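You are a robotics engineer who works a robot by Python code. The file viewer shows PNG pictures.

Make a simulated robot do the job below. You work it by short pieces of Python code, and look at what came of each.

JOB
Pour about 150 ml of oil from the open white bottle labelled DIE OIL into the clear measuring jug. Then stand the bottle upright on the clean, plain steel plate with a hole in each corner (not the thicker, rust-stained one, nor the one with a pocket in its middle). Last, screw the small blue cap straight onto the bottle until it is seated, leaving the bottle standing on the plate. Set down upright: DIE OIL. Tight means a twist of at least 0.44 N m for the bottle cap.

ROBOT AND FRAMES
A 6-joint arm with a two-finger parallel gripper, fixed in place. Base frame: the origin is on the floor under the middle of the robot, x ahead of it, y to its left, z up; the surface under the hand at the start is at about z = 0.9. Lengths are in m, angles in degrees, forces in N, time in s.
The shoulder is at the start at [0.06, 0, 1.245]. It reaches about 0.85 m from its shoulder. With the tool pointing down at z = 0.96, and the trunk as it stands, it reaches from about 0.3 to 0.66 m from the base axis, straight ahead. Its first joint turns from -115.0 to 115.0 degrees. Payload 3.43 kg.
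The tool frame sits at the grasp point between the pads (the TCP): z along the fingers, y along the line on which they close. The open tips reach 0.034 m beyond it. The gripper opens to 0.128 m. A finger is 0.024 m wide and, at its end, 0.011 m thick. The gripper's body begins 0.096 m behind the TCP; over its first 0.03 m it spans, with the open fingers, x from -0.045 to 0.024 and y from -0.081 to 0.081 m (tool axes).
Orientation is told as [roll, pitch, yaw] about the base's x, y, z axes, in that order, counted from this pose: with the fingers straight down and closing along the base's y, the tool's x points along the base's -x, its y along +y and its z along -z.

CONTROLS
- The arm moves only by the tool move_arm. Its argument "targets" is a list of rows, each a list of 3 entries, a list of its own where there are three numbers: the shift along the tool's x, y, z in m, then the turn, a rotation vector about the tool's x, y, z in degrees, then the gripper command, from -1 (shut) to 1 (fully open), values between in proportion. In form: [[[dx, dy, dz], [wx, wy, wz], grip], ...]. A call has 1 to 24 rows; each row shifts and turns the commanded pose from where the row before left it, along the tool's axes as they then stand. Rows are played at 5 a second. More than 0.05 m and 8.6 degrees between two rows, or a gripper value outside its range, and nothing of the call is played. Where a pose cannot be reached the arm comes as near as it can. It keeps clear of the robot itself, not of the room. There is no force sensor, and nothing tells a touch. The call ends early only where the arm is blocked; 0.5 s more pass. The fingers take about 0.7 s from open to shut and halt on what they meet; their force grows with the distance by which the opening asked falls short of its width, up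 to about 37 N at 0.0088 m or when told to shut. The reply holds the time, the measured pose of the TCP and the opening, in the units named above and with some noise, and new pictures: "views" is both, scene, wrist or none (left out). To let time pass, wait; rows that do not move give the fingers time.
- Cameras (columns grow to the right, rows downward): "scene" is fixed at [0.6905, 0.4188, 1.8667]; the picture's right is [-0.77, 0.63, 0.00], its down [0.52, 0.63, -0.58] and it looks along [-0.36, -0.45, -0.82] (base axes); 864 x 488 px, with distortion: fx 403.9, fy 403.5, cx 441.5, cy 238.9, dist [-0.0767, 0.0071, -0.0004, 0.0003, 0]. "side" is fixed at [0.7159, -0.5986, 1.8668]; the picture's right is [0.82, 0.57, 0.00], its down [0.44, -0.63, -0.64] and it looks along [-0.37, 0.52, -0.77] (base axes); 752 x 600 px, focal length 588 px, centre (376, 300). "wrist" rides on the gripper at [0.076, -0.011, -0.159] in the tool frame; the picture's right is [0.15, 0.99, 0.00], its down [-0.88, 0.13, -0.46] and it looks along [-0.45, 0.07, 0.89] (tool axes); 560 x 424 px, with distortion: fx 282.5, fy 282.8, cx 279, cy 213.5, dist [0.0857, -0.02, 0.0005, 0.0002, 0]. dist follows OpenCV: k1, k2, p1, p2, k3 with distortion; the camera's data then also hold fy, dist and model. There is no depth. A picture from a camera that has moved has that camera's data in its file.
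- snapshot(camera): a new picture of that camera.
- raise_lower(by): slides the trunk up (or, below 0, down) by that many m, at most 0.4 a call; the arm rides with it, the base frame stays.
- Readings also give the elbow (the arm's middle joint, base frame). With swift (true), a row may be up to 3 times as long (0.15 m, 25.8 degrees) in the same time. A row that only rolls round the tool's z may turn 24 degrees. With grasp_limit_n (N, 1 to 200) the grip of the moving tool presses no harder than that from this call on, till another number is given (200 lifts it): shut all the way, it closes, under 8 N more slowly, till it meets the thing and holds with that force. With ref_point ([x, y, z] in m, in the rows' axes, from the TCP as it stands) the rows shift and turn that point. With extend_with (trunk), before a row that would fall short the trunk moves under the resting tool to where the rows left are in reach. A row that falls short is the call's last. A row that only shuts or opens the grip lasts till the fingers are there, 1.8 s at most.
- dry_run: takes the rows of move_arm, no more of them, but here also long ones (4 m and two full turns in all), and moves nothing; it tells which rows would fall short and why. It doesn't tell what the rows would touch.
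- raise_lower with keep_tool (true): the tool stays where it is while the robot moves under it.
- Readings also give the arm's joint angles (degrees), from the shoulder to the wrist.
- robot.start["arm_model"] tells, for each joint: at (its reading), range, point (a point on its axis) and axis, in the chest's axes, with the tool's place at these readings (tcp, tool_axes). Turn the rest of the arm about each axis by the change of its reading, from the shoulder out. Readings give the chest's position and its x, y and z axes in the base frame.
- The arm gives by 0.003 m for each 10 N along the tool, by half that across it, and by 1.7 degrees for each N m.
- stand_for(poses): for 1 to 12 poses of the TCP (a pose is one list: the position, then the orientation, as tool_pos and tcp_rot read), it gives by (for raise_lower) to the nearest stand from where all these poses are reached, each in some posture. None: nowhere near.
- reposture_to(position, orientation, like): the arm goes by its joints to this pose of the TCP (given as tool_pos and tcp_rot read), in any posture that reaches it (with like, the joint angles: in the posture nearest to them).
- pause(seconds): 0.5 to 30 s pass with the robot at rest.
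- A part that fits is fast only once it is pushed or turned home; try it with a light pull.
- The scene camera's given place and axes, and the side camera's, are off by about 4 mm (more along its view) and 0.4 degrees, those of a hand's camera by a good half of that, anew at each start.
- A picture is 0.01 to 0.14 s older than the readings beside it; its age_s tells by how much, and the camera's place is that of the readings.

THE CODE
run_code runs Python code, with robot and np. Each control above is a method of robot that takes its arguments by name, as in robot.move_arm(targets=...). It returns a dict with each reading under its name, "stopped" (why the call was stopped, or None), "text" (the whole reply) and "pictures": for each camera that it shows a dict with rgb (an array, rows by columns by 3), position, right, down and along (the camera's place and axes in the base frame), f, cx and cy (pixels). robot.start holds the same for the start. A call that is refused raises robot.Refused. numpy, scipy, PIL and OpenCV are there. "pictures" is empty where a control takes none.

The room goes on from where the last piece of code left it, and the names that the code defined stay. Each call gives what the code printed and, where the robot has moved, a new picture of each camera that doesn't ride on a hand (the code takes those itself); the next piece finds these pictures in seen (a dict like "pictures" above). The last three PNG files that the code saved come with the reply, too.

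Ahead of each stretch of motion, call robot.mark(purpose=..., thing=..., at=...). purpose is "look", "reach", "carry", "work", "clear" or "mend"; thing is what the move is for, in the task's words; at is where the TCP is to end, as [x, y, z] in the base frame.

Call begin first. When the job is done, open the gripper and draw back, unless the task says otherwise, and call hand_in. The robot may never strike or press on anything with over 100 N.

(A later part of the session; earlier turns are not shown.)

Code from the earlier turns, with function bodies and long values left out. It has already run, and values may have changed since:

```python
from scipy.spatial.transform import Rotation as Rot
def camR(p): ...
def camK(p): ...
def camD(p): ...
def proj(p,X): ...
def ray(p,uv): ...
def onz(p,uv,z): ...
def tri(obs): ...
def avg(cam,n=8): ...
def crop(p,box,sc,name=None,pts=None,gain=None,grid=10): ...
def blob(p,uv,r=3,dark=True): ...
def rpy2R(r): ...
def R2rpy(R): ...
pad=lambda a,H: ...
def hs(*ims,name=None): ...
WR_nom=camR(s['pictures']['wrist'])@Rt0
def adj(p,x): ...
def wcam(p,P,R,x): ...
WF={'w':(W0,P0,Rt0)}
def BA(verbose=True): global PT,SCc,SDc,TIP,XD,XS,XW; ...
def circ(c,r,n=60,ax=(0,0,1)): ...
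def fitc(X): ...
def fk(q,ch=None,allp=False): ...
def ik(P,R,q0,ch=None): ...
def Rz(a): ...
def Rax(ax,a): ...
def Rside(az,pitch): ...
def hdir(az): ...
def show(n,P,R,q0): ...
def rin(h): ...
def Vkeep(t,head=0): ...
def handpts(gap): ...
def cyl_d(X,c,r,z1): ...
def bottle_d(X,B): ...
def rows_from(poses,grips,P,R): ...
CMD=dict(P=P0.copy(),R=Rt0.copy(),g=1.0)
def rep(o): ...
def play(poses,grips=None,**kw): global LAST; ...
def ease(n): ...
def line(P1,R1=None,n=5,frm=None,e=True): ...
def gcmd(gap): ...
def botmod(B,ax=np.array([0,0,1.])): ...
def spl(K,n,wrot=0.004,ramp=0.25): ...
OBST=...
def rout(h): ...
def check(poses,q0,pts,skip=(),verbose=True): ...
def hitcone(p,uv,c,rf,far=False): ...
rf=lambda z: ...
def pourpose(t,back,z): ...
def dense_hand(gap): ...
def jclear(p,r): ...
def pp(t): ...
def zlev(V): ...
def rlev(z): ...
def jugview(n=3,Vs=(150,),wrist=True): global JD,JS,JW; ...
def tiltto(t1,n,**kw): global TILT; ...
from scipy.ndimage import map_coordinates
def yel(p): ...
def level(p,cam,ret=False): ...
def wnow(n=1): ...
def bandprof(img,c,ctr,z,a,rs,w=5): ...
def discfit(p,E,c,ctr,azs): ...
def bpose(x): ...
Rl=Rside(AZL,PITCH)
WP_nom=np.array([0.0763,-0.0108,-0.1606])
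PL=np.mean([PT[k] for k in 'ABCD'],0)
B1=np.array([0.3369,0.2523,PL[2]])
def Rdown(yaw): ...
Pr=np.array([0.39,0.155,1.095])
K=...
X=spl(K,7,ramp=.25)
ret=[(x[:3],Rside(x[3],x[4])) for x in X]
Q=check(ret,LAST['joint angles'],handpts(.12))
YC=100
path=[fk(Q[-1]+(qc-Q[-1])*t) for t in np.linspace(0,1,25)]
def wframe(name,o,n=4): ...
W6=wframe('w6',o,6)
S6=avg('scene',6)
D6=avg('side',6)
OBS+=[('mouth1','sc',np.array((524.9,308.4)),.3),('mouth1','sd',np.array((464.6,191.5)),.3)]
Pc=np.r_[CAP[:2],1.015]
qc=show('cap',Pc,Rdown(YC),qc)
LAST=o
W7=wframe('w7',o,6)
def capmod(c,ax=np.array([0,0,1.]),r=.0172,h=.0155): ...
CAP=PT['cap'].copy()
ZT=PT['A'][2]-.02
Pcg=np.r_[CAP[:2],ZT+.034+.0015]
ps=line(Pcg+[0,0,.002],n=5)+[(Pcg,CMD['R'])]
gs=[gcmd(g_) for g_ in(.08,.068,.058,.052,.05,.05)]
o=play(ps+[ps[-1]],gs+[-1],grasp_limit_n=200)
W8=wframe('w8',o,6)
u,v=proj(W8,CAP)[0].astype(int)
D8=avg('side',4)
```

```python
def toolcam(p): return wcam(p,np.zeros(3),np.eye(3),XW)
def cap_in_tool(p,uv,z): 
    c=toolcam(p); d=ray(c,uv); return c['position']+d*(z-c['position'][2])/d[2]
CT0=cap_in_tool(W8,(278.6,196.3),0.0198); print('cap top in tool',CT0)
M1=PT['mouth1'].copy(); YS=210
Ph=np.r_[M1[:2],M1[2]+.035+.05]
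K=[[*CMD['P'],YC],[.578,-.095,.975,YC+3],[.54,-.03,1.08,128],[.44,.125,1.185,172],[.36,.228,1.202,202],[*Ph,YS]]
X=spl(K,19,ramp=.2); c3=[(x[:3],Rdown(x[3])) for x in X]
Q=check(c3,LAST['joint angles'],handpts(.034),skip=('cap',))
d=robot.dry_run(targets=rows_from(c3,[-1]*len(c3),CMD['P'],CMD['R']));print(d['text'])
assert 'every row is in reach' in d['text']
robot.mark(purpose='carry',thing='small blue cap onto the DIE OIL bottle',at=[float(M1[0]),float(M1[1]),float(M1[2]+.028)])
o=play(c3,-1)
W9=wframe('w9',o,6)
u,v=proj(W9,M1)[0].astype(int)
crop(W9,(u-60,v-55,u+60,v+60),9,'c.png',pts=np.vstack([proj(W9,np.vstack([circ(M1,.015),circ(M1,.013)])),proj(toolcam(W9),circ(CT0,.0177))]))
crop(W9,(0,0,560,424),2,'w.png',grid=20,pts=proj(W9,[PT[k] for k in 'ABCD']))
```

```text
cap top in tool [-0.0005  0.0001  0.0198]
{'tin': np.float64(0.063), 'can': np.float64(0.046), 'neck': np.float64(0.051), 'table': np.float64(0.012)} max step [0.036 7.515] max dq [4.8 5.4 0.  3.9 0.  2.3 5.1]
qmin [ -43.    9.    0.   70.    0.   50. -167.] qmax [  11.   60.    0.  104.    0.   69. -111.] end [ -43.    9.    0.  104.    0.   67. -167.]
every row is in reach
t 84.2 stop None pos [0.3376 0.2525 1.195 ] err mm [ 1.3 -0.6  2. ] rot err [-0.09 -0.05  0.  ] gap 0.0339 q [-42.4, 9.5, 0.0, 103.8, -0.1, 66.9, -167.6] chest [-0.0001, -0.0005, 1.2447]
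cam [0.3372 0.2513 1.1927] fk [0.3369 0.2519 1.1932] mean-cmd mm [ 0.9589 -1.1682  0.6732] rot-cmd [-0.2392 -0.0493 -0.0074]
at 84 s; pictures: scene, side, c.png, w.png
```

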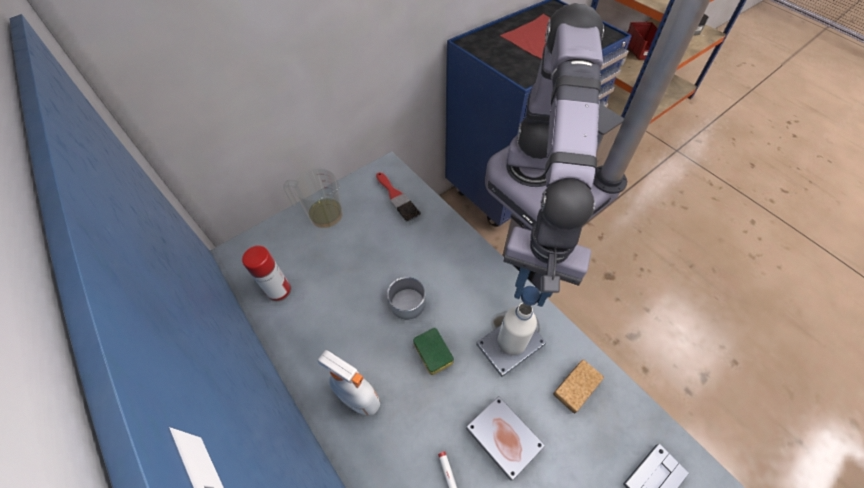

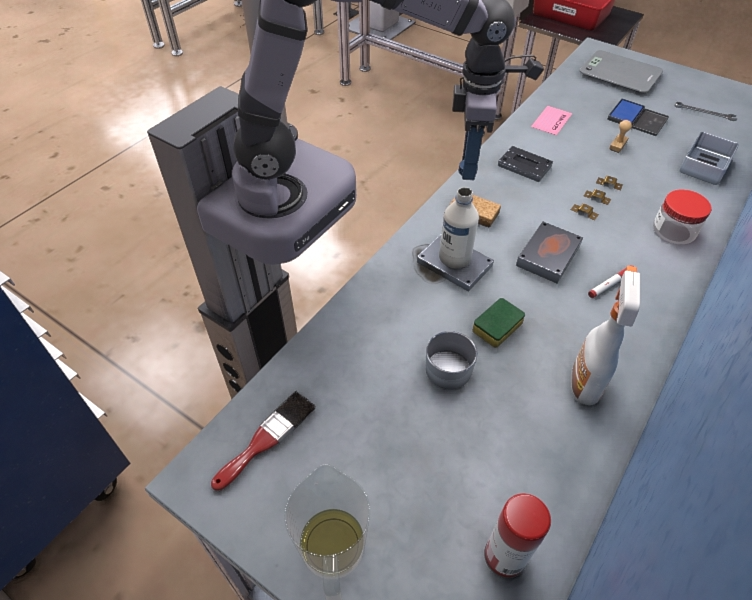

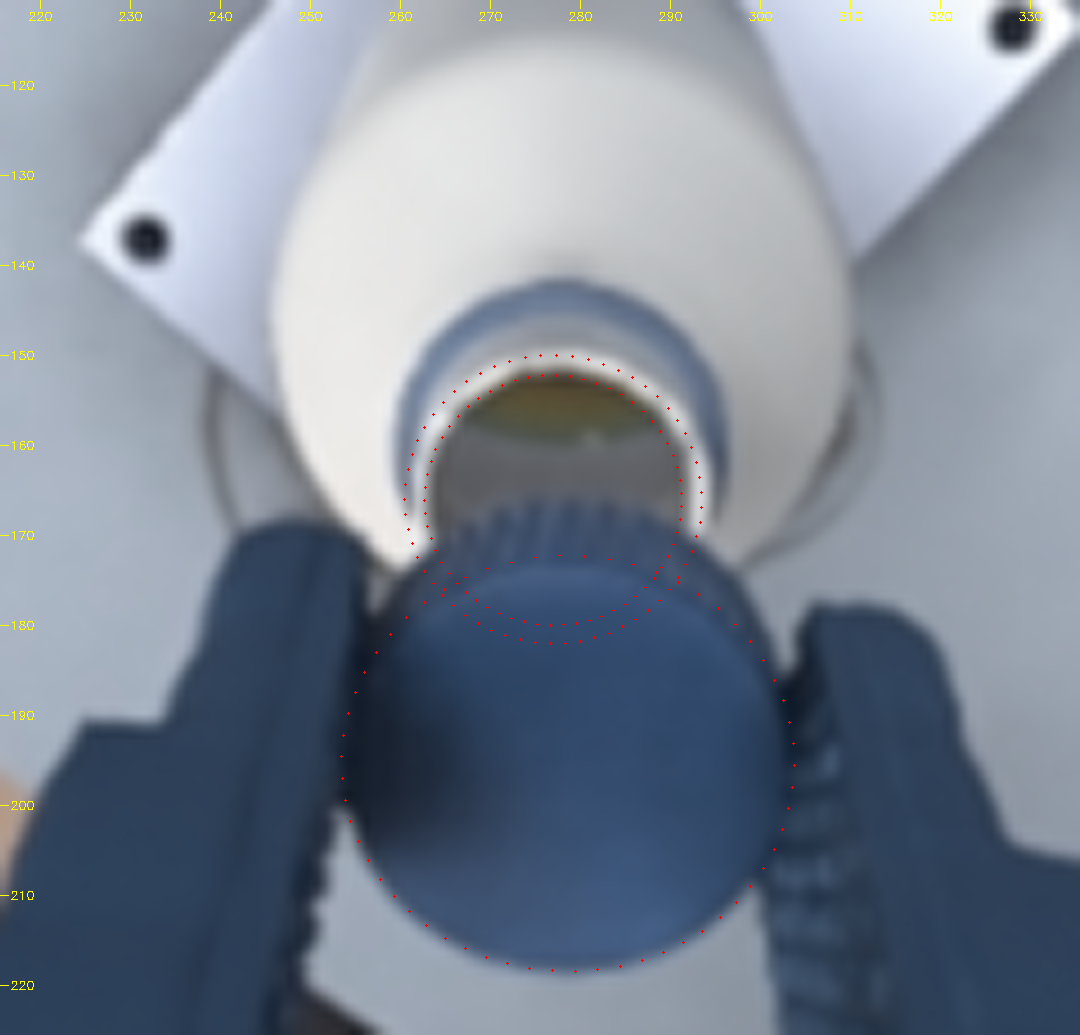

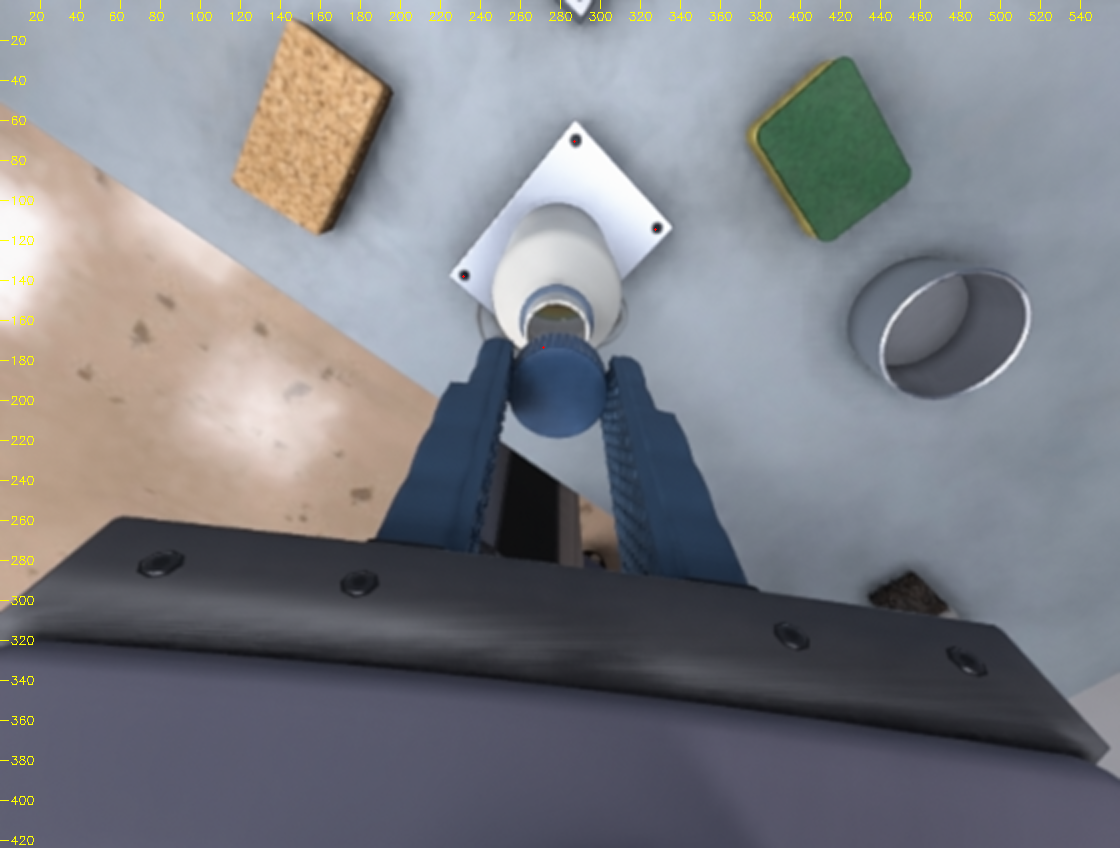

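```python
for k,uv in(('B',(231.8,137.2)),('C',(287.5,70)),('D',(328,113.7))): OBS.append((k,'w9',blob(W9,uv,4),.3))
OBS.append(('mouth1','w9',np.array((277.4,165.8)),.3)); BA(False); M1=PT['mouth1'].copy(); print(M1)
W9=wcam(*WF['w9'],XW); print('by wrist only',onz(W9,(277.4,165.8),M1[2]))
AX=(M1[:2]+onz(W9,(277.4,165.8),M1[2])[:2])/2
OFF=np.array([CT0[0],0,0])
def spose(yaw,z): R=Rdown(yaw); return np.r_[AX,z]-R@OFF,R
ZC=M1[2]+.035   # TCP height at which the cap's lower edge is level with the mouth
o=play(line(*spose(YS,ZC+.003),n=5),-1)
W10=wframe('w10',o,6)
def capview(W,name='c.png'):
    bm=np.vstack([circ(np.r_[AX,M1[2]-.0185],.0178),circ(np.r_[AX,M1[2]-.0575],.0355)])
    a=crop(W,(220,120,340,235),7,pts=np.vstack([proj(W,bm),proj(toolcam(W),circ(CT0,.0177))]))
    global SS,DD
    SS=avg('scene',4);DD=avg('side',4)
    hs(a,crop(DD,(435,165,495,275),7),name=name)
capview(W10)
crop(SS,(500,285,550,335),16,'b.png')
```

```text
[0.3364 0.2532 1.1079]
by wrist only [0.3368 0.2532 1.1079]
t 85.7 stop None pos [0.3362 0.2532 1.1455] err mm [-0.8 -0.3 -0.4] rot err [-0.14  0.04 -0.1 ] gap 0.0339 q [-42.6, 12.8, 0.0, 109.1, 0.0, 58.3, -167.3] chest [-0.0002, -0.0005, 1.2447]
cam [0.3352 0.2531 1.1455] fk [0.3357 0.2532 1.1452] mean-cmd mm [-1.3736 -0.3021 -0.4474] rot-cmd [-0.2866  0.0991 -0.1021]
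at 86 s; pictures: scene, side, c.png, b.png
```

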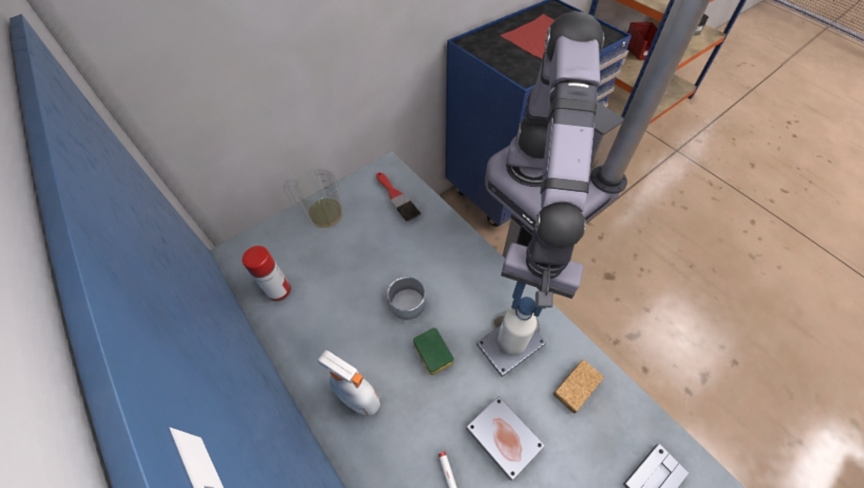

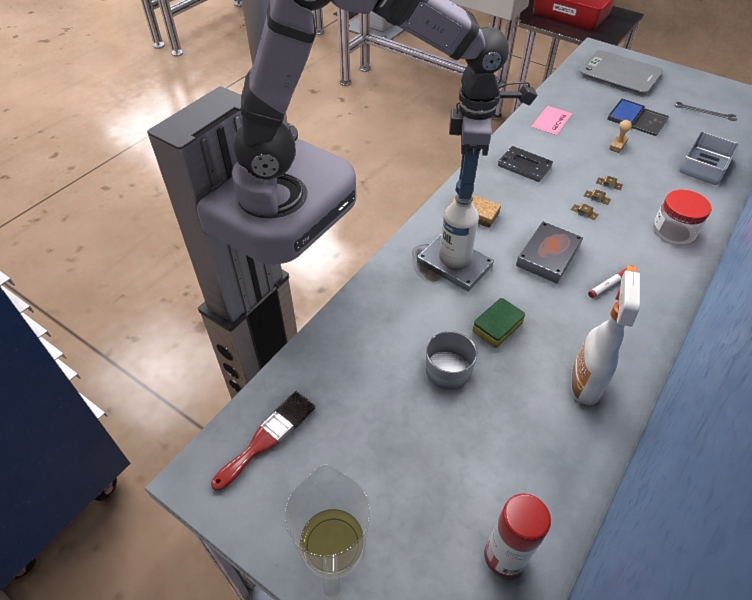

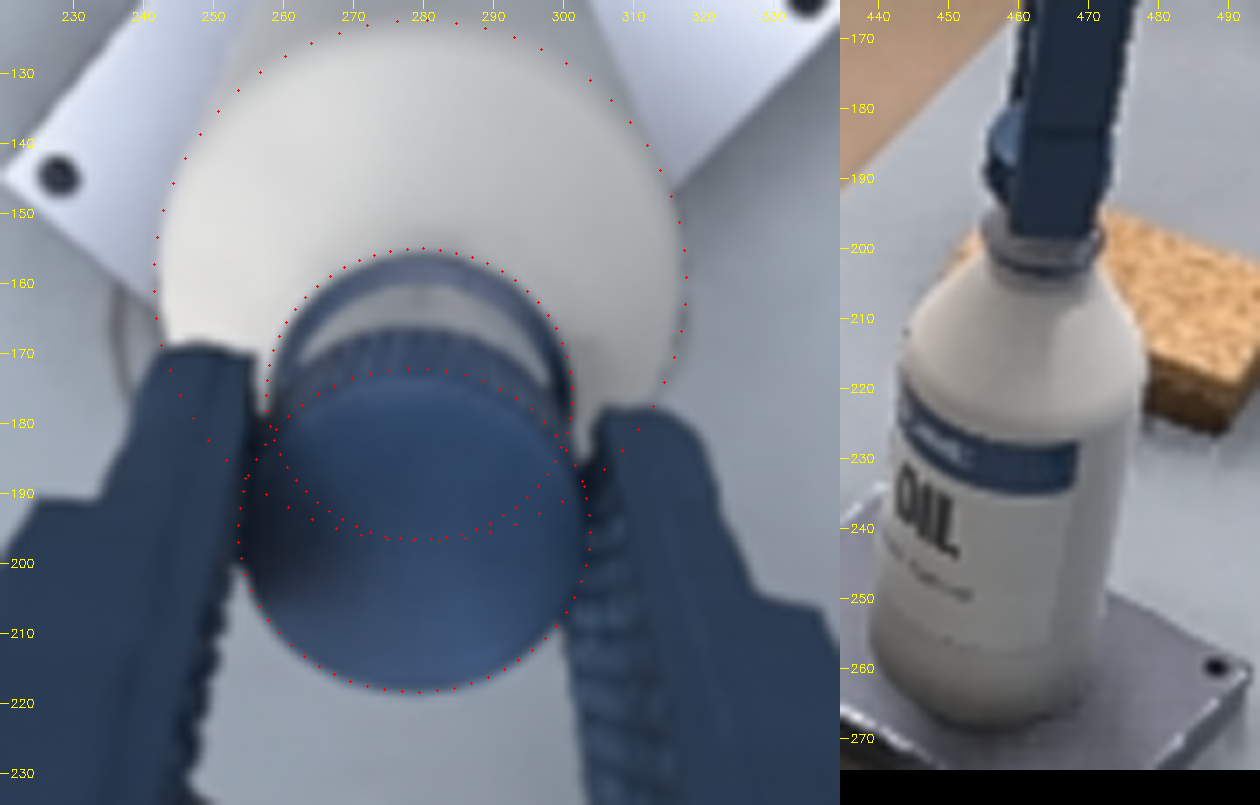

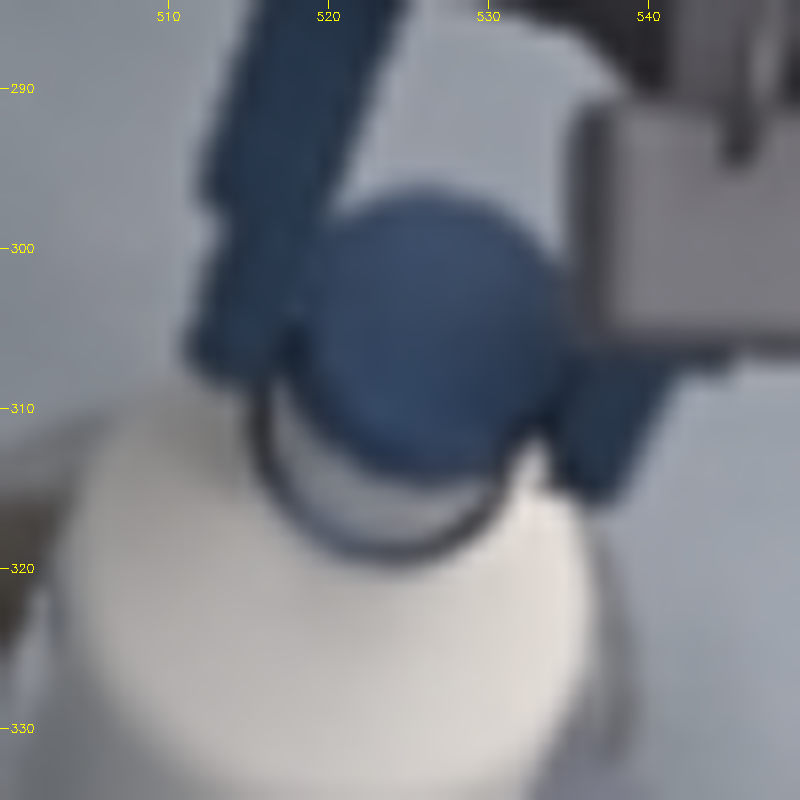

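```python
COR=np.array([.0011,.0001,0])
def sp(yaw,z): p,R=spose(yaw,z); return p+COR,R
robot.mark(purpose='work',thing='screw the blue cap onto the bottle',at=[float(AX[0]),float(AX[1]),float(ZC-.013)])
o=play([sp(YS,ZC+d_) for d_ in(.0015,-.001,-.004,-.007,-.009)],-1)
W11=wframe('w11',o,6); print('depth',(ZC-WF['w11'][1][2])*1000)
capview(W11)
```

```text
t 87.2 stop None pos [0.3372 0.2555 1.1341] err mm [-0.9  1.9  0.2] rot err [ 0.   0.  -0.1] gap 0.0339 q [-42.5, 14.1, 0.0, 109.8, 0.0, 56.3, -167.4] chest [-0.0001, -0.0005, 1.2447]
cam [0.3375 0.2538 1.132 ] fk [0.3374 0.2538 1.1333] mean-cmd mm [-0.7576  0.7949 -0.7119] rot-cmd [-0.2168  0.0503 -0.16  ]
depth 9.711922600029066
at 87 s; pictures: scene, side, c.png
```

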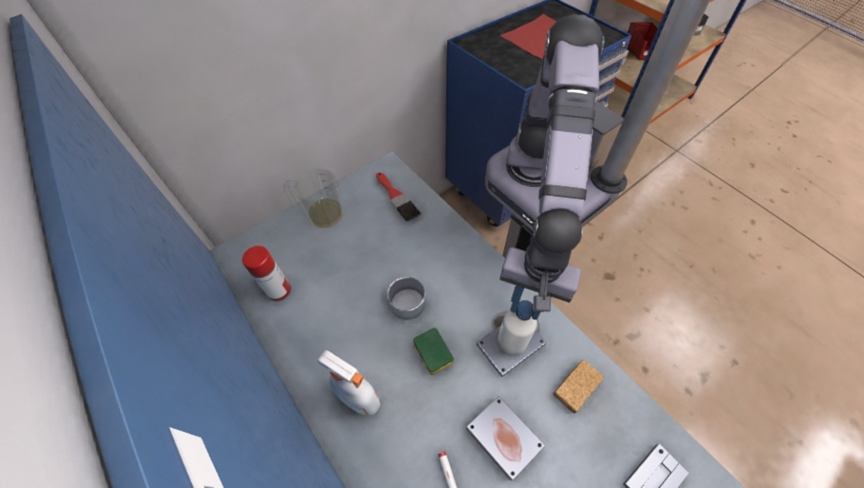

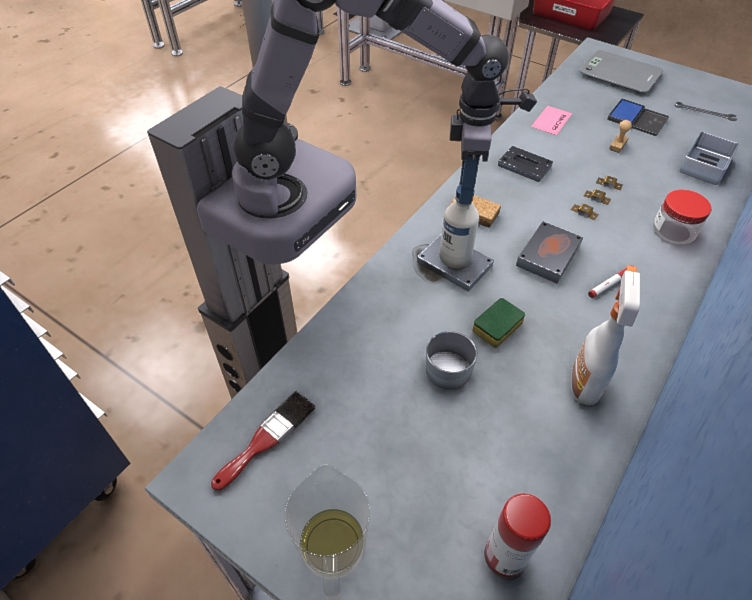

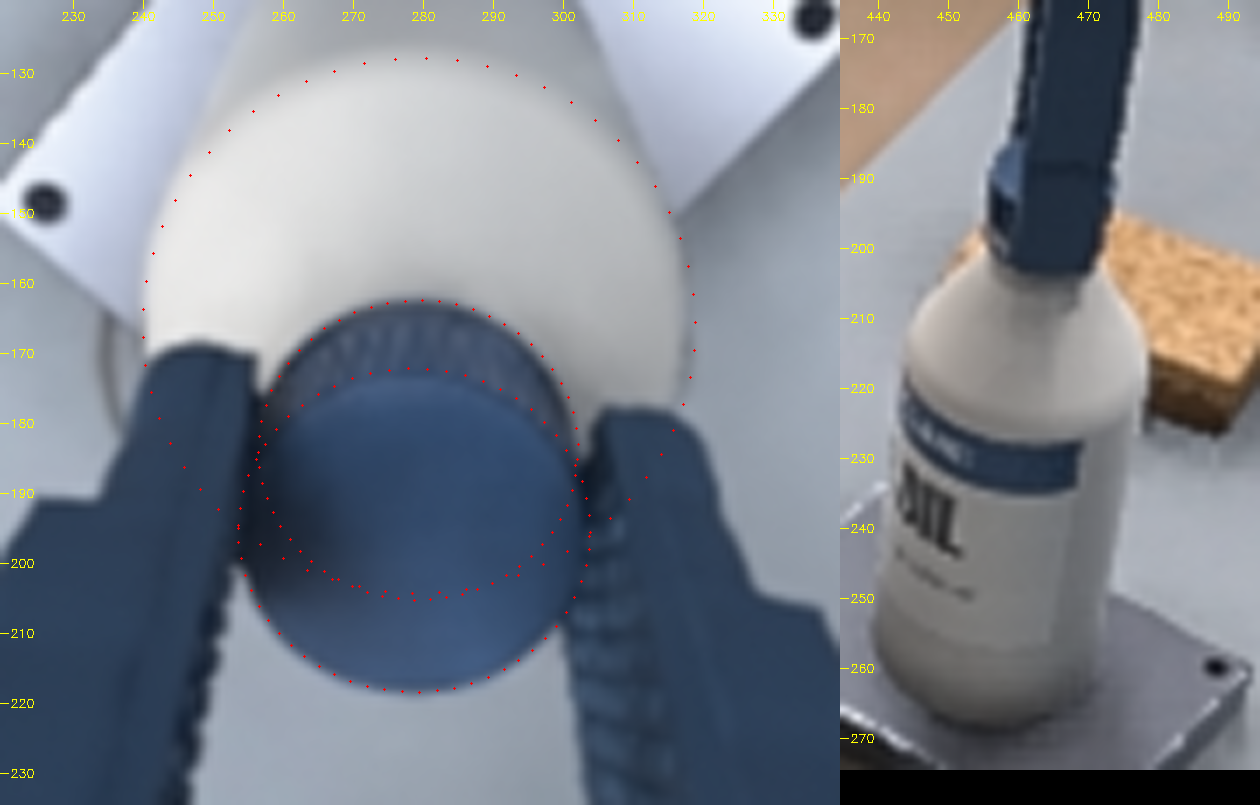

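```python
COR=np.array([.0005,-.0002,0])
def state(tag,o,n=4):
    global WW
    WW=wframe(tag,o,n); P,R=WF[tag][1:]
    ye=Rot.from_matrix(R@CMD['R'].T).as_rotvec(degrees=True)[2]; q=o['joint angles']
    ycmd=R2rpy(CMD['R'])[2]; yq=((-(q[0]+q[6]+q[4]*np.cos(np.radians(q[5])))-ycmd+180)%360)-180
    print('>>',tag,'depth mm %.1f'%((ZC-P[2])*1000),'press N %.0f'%((P[2]-CMD['P'][2])/.0003),'yaw lag cam %.2f joints %.2f'%(ye,yq))
o=play([sp(YS,ZC+d_) for d_ in(-.012,-.0145,-.0155)],-1); state('s0',o); D_ref=avg('side',6)
YAW=YS
def turn(dy,z,n,**kw):
    global YAW
    z0=CMD['P'][2]
    o=play([sp(YAW-dy*f,z0+(z-z0)*f) for f in ease(n)],-1,**kw); YAW-=dy; return o
o=turn(120,ZC-.0165,7); state('s1',o)
capview(WW)
```

```text
t 87.8 stop None pos [0.3372 0.2553 1.134 ] err mm [-0.3  2.   6.6] rot err [ 0.05 -0.09 -0.1 ] gap 0.0339 q [-42.4, 14.1, 0.0, 109.9, 0.0, 56.0, -167.5] chest [-0.0007, -0.0004, 1.2459]
cam [0.3367 0.2544 1.134 ] fk [0.3377 0.2539 1.1341] mean-cmd mm [-0.3271  1.2411  6.6441] rot-cmd [-0.1229 -0.0241 -0.1929]
>> s0 depth mm 8.9 press N 22 yaw lag cam -0.19 joints -0.10
t 89.6 stop None pos [0.3365 0.2536 1.1321] err mm [-0.6  1.1  5.7] rot err [ 0.4 -0.2  0.2] gap 0.0339 q [-42.2, 13.9, 0.0, 110.4, 0.3, 55.4, -48.2] chest [-0.001, -0.0007, 1.2456]
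cam [0.337  0.253  1.1321] fk [0.3373 0.2531 1.1327] mean-cmd mm [-0.1795  0.7685  5.9514] rot-cmd [0.4727 0.0209 0.2086]
>> s1 depth mm 10.5 press N 20 yaw lag cam 0.21 joints 0.23
at 90 s; pictures: scene, side, c.png
```

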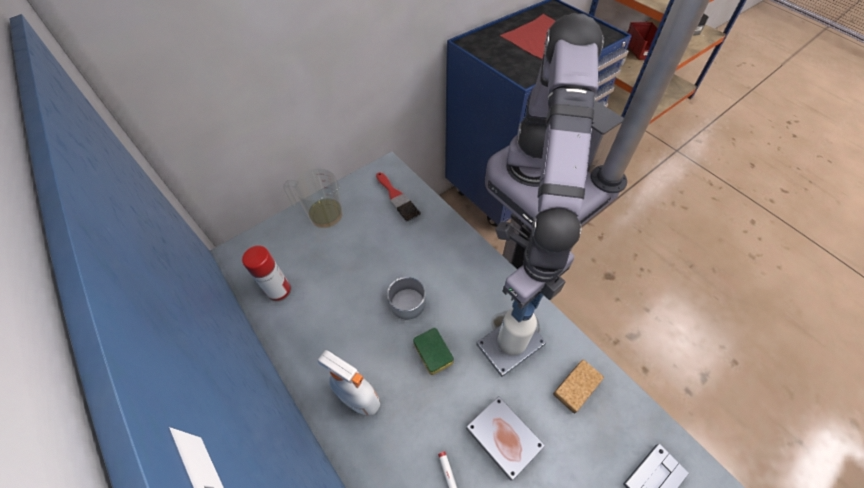

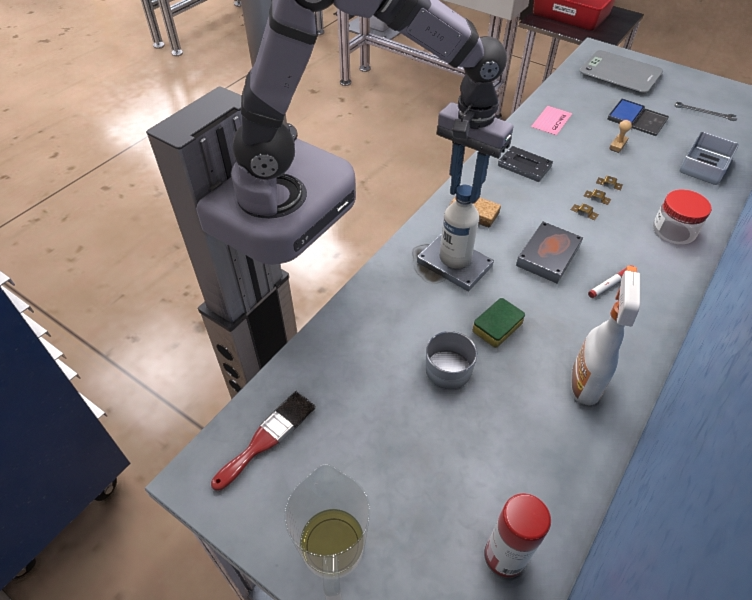

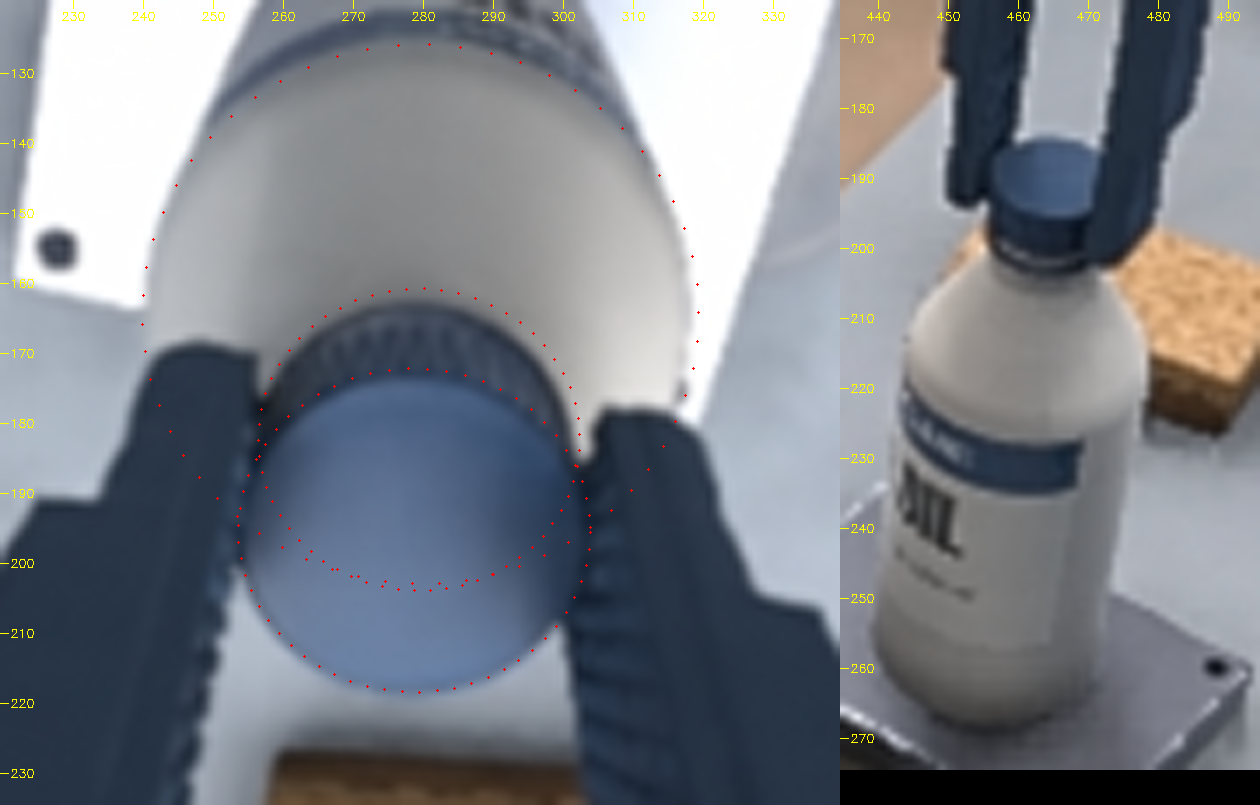

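```python
def unwrap(p,c=None):
    az=np.radians(np.arange(-66-70,-66+70,.5)); zs=PL[2]+np.arange(.05,.122,.001)
    A,Zz=np.meshgrid(az,zs); X=np.c_[AX[0]+.0357*np.cos(A.ravel()),AX[1]+.0357*np.sin(A.ravel()),Zz.ravel()]
    uv=proj(SDc,X); return map_coordinates(p['rgb'].mean(2),[uv[:,1],uv[:,0]],order=1).reshape(A.shape)
def labeledge(p):
    U=unwrap(p); pr=U[56:66].mean(0)/U[30:40].mean(0).clip(1); return -66-70+.5*np.where(pr<.72)[0][-1] if (pr<.72).any() else None
def botturn(p,ref):
    a,b=unwrap(p),unwrap(ref); from scipy.ndimage import gaussian_filter as gf
    a=np.log(a);b=np.log(b); a-=a.mean(0);b-=b.mean(0); sh=np.arange(-40,121)
    sc=[np.mean((a[:,40:240-max(k,0)]-b[:,40+k:240-max(k,0)+k])**2) for k in sh]; return sh[int(np.argmin(sc))]*.5
print('bottle turned cw',botturn(DD,D_ref),labeledge(DD),labeledge(D_ref))
o=turn(130,ZC-.0195,8); state('s2',o)
capview(WW); print('bottle turned cw',botturn(DD,D_ref),labeledge(DD))
```

```text
bottle turned cw 0.0 -32.5 -32.5
t 91.5 stop None pos [0.3386 0.254  1.1321] err mm [1.9 0.7 8.7] rot err [ 0.04 -0.42  0.5 ] gap 0.0339 q [-42.6, 14.2, 0.0, 110.3, -0.3, 55.3, 82.4] chest [-0.0009, -0.0008, 1.2456]
cam [0.3354 0.2539 1.1307] fk [0.3375 0.2538 1.1312] mean-cmd mm [0.4751 0.5362 7.9704] rot-cmd [ 0.1233 -0.5029  0.4349]
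>> s2 depth mm 11.5 press N 27 yaw lag cam 0.43 joints 0.37
bottle turned cw 2.0 -34.5
at 92 s; pictures: scene, side, c.png
```

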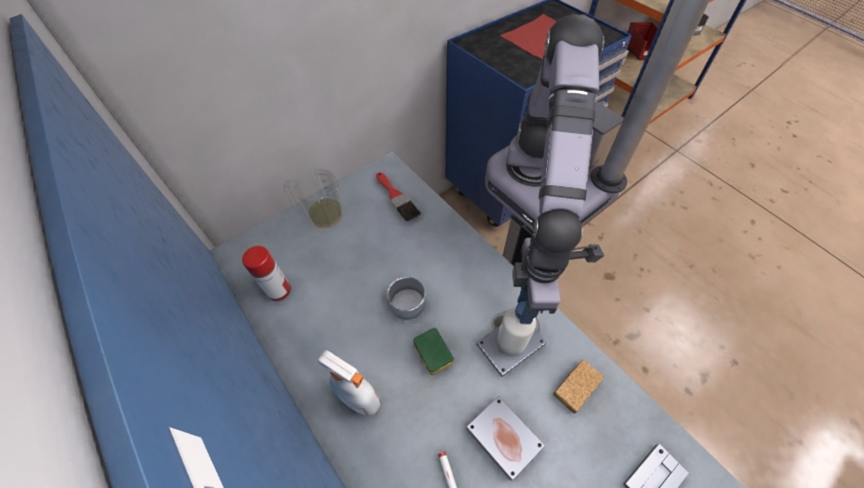

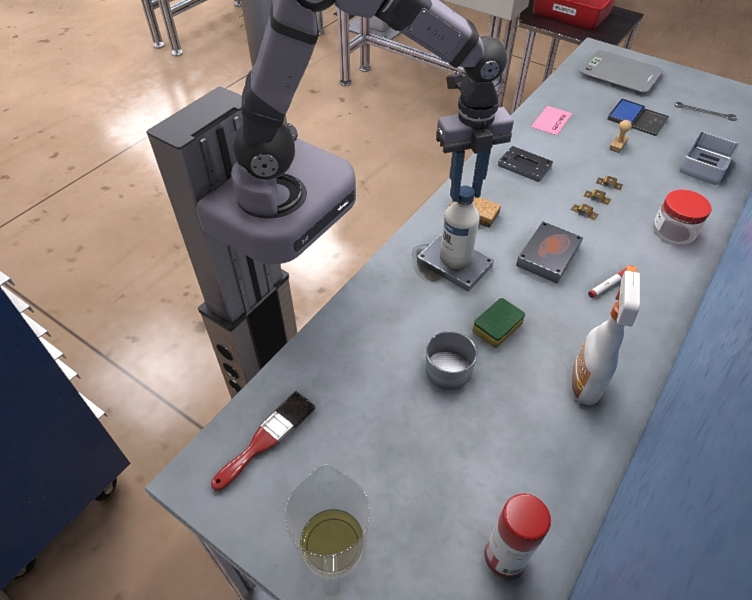

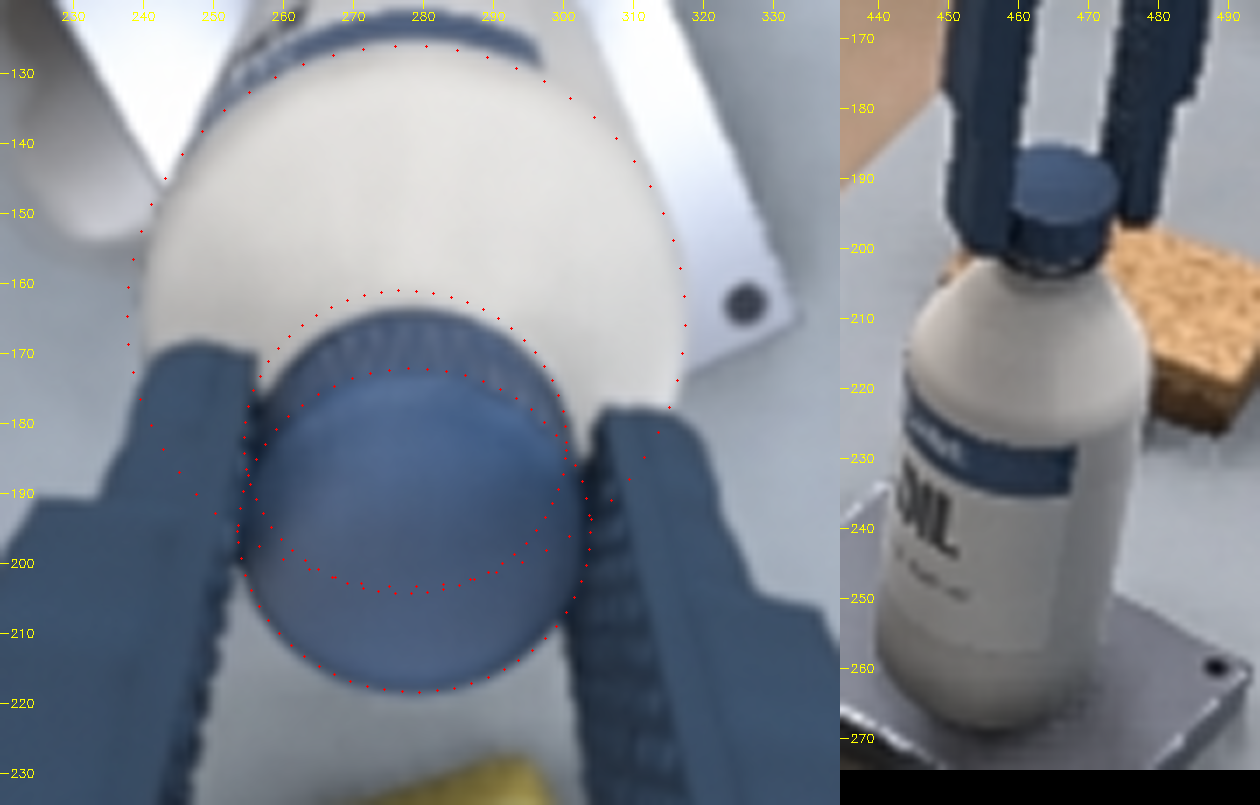

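```python
D2=DD
o=play([sp(YAW,ZC-.0215),sp(YAW,ZC-.0235)]+[sp(YAW-25*f,ZC-.0237) for f in ease(4)],-1); YAW-=25
state('s3',o)
capview(WW); print('bottle turned cw',botturn(DD,D_ref),labeledge(DD))
```

```text
t 93.1 stop None pos [0.3386 0.254  1.132 ] err mm [ 1.7  0.5 12.8] rot err [ 0.13 -0.27  0.6 ] gap 0.0339 q [-42.6, 14.4, 0.0, 110.1, -0.2, 55.3, 107.0] chest [-0.0018, -0.0014, 1.246]
cam [0.3366 0.253  1.1296] fk [0.3371 0.2541 1.1312] mean-cmd mm [ 0.5523  0.2052 11.7685] rot-cmd [ 0.1179 -0.3966  0.5881]
>> s3 depth mm 11.9 press N 39 yaw lag cam 0.59 joints 0.71
bottle turned cw 25.0 -57.5
at 93 s; pictures: scene, side, c.png
```

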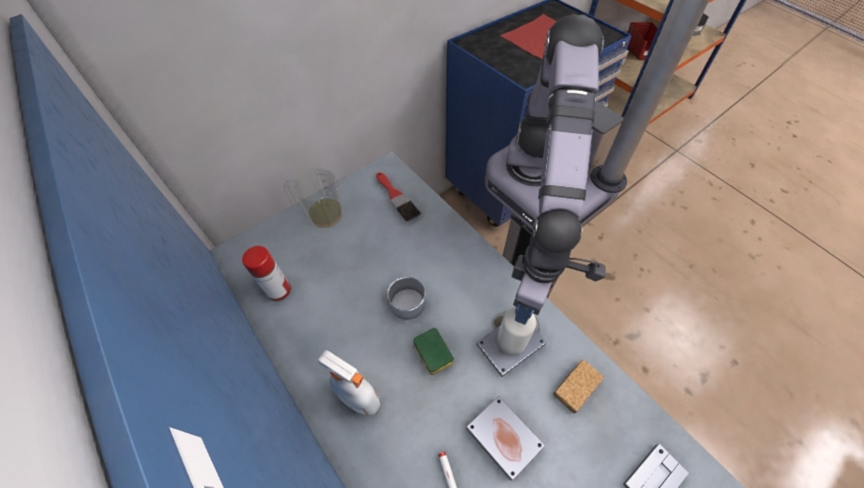

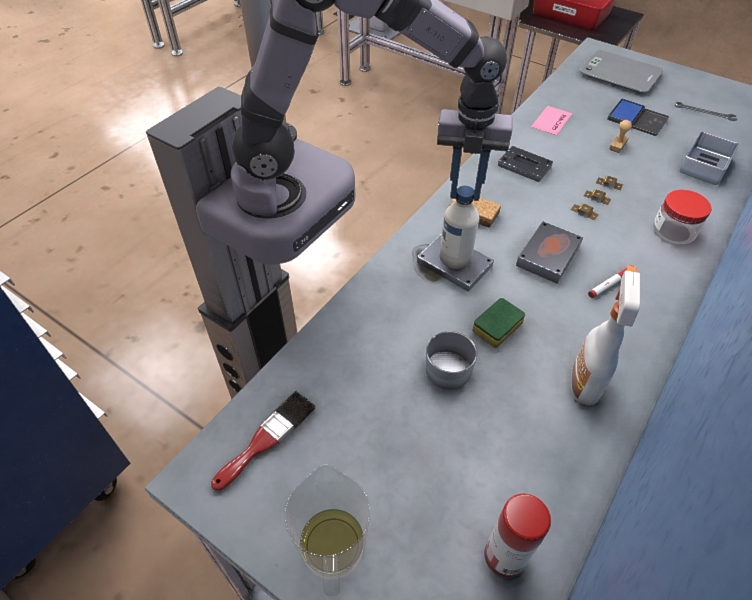

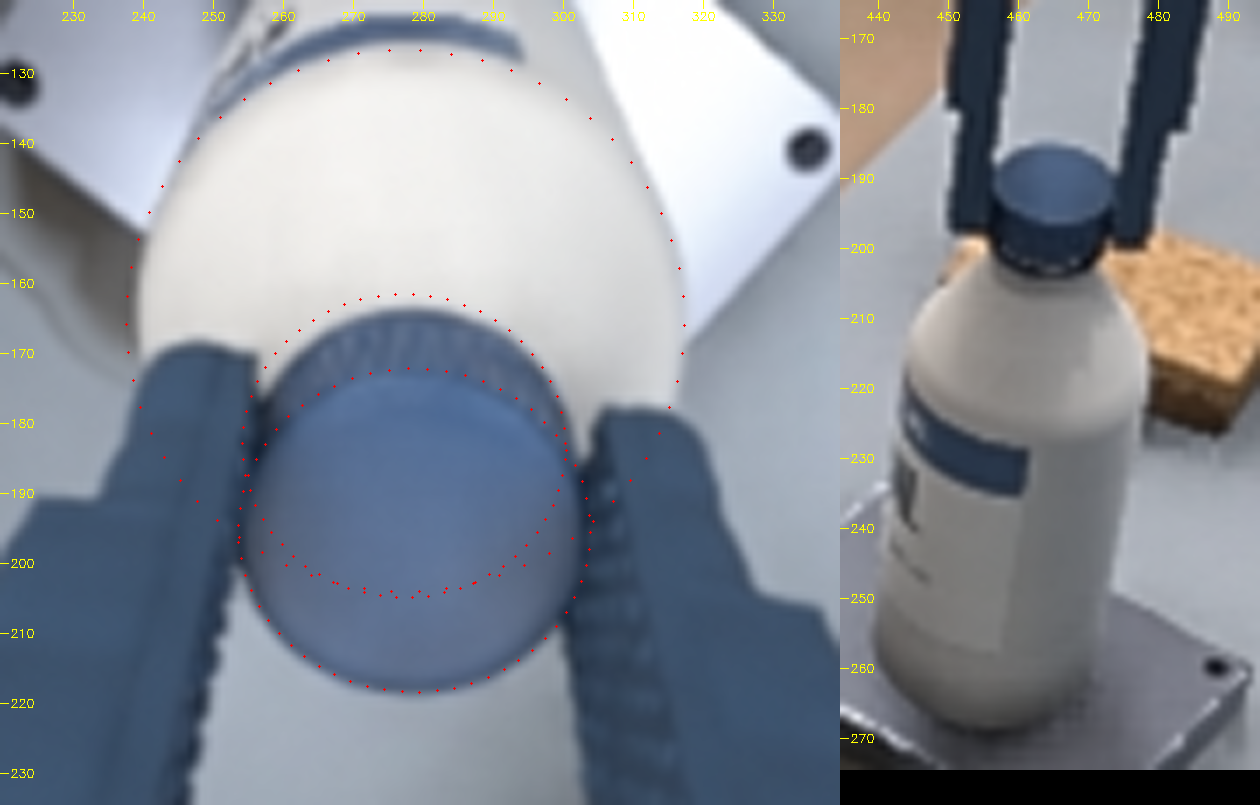

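```python
W_s3=WW; D3b=DD
o=play([sp(YAW,ZC-.0265),sp(YAW,ZC-.029)]+[sp(YAW-18*f,ZC-.0292) for f in ease(4)],-1); YAW-=18
state('s4',o)
capview(WW); print('bottle turned cw',botturn(DD,D_ref),labeledge(DD))
hs(crop(W_s3,(235,105,325,225),8),crop(WW,(235,105,325,225),8),name='w.png')
```

```text
t 94.8 stop None pos [0.3391 0.2542 1.1317] err mm [ 2.1  0.7 18. ] rot err [ 0.4  -0.75  1.  ] gap 0.0339 q [-42.6, 14.3, 0.0, 110.4, -0.3, 54.6, 124.9] chest [-0.002, -0.0018, 1.2445]
cam [0.3364 0.254  1.1292] fk [0.338  0.2542 1.129 ] mean-cmd mm [ 0.8048  0.6284 16.3015] rot-cmd [ 0.3248 -0.8316  0.9038]
>> s4 depth mm 12.9 press N 54 yaw lag cam 0.90 joints 0.87
bottle turned cw 39.0 -71.5
at 95 s; pictures: scene, side, c.png, w.png
```

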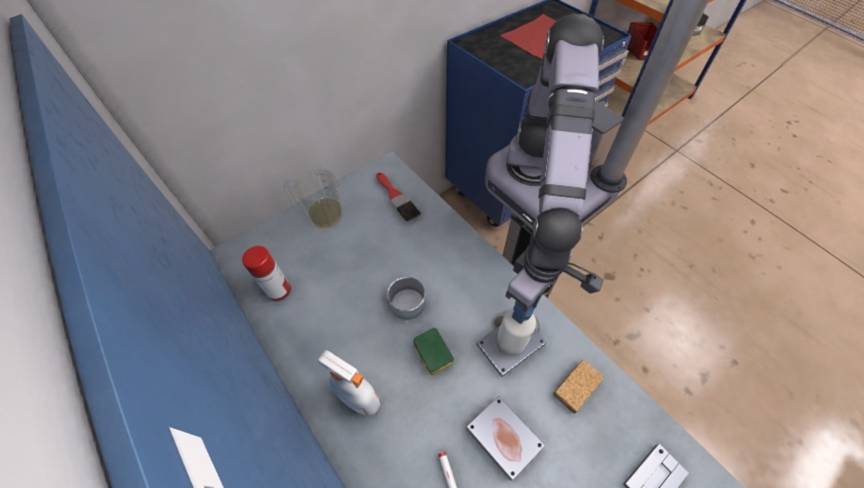

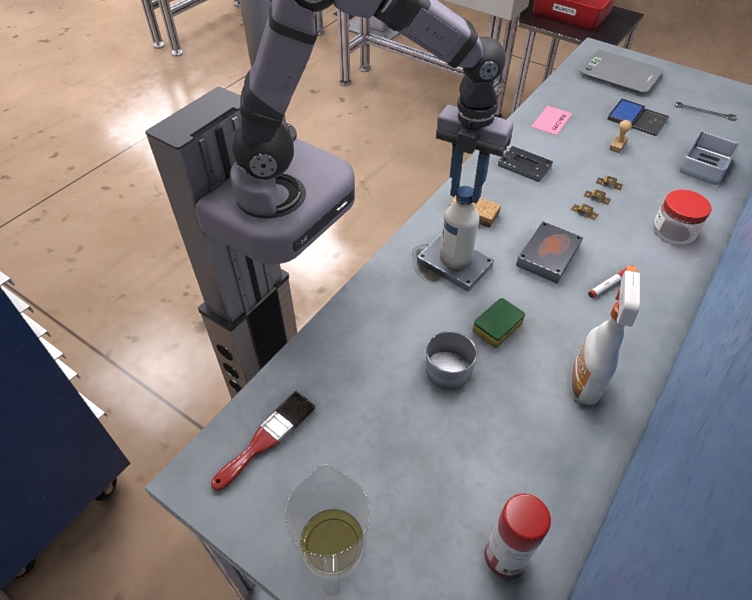

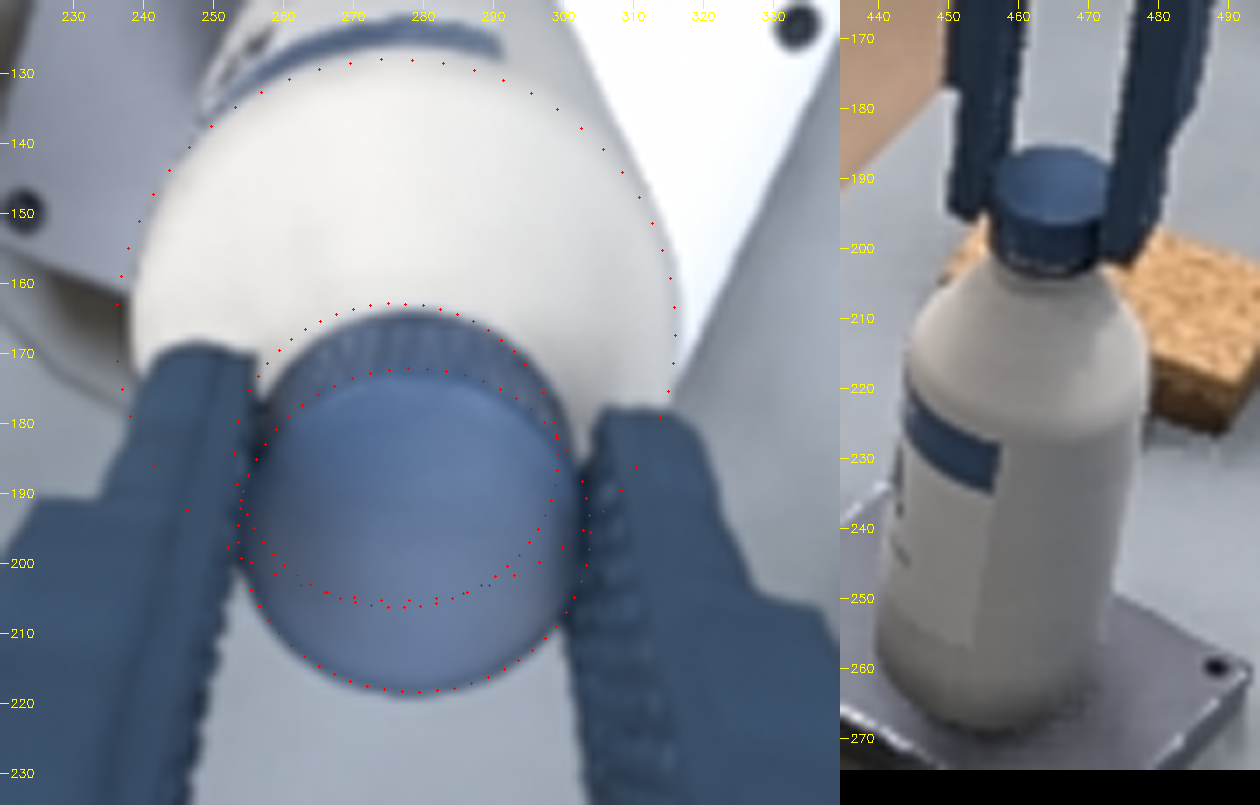

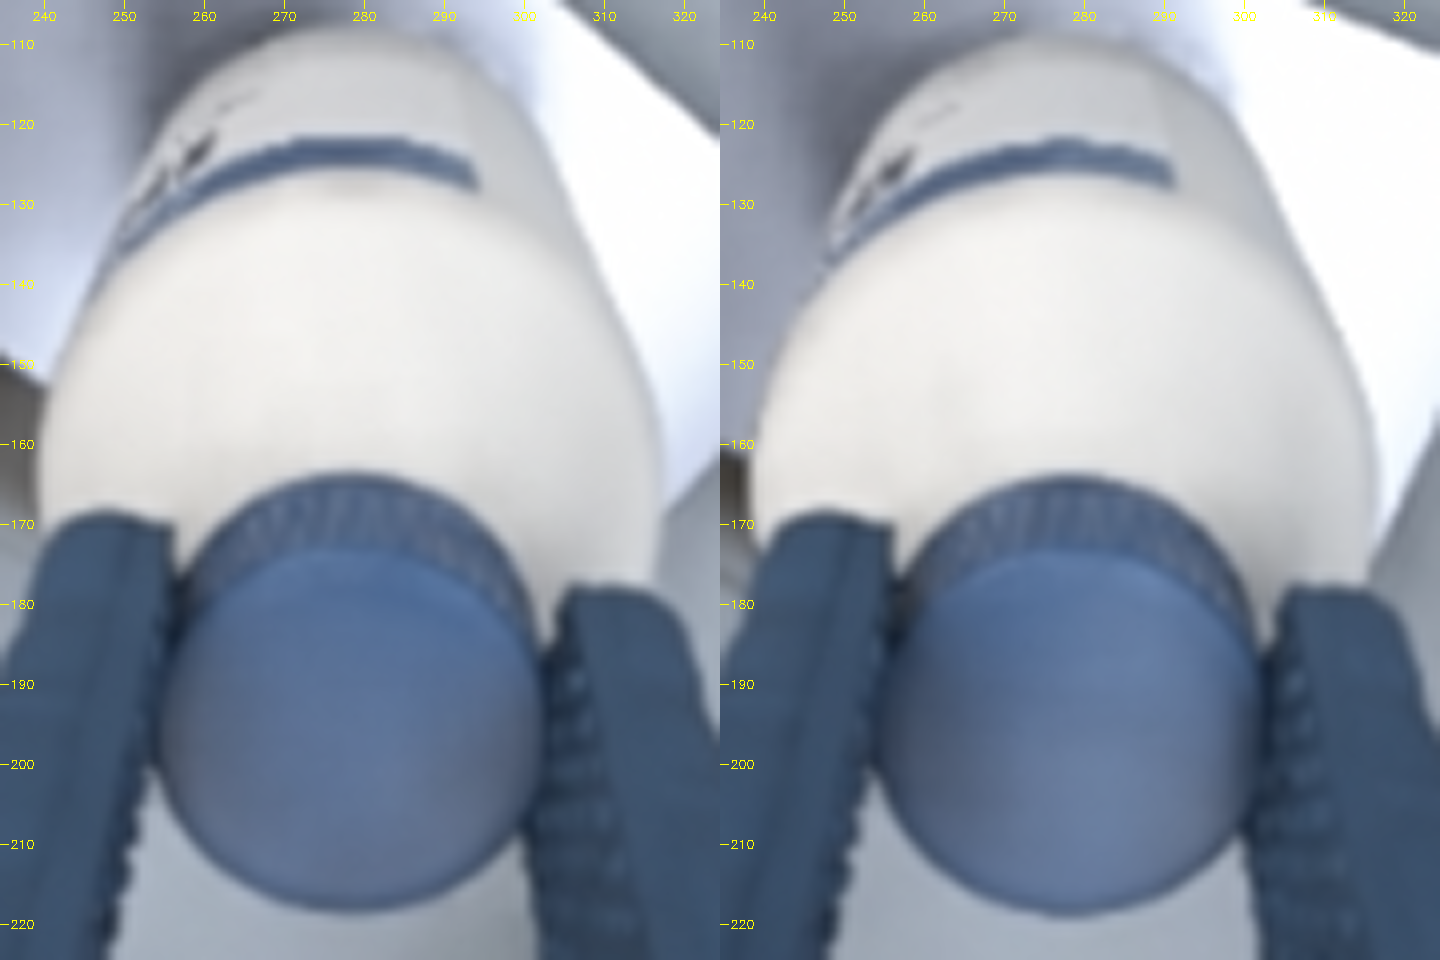

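```python
W_s4=WW
o=play([sp(YAW,ZC-.0322)]+[sp(YAW-13*f,ZC-.0325) for f in ease(4)],-1); YAW-=13
state('s5',o)
capview(WW); print('bottle turned cw',botturn(DD,D_ref),labeledge(DD))
hs(crop(W_s4,(235,105,325,225),8),crop(WW,(235,105,325,225),8),name='w.png')
```

```text
t 96.0 stop None pos [0.3367 0.2542 1.1294] err mm [-0.4  0.7 19. ] rot err [ 0.63 -0.76  1.1 ] gap 0.034 q [-42.5, 14.2, 0.0, 110.6, 0.0, 54.3, 137.5] chest [-0.0026, -0.0027, 1.2447]
cam [0.3375 0.2547 1.13  ] fk [0.3372 0.2537 1.1289] mean-cmd mm [ 0.0032  0.682  19.08  ] rot-cmd [ 0.5816 -0.9375  1.0883]
>> s5 depth mm 13.4 press N 64 yaw lag cam 1.09 joints 1.00
bottle turned cw 51.5 -84.0
at 96 s; pictures: scene, side, c.png, w.png
```

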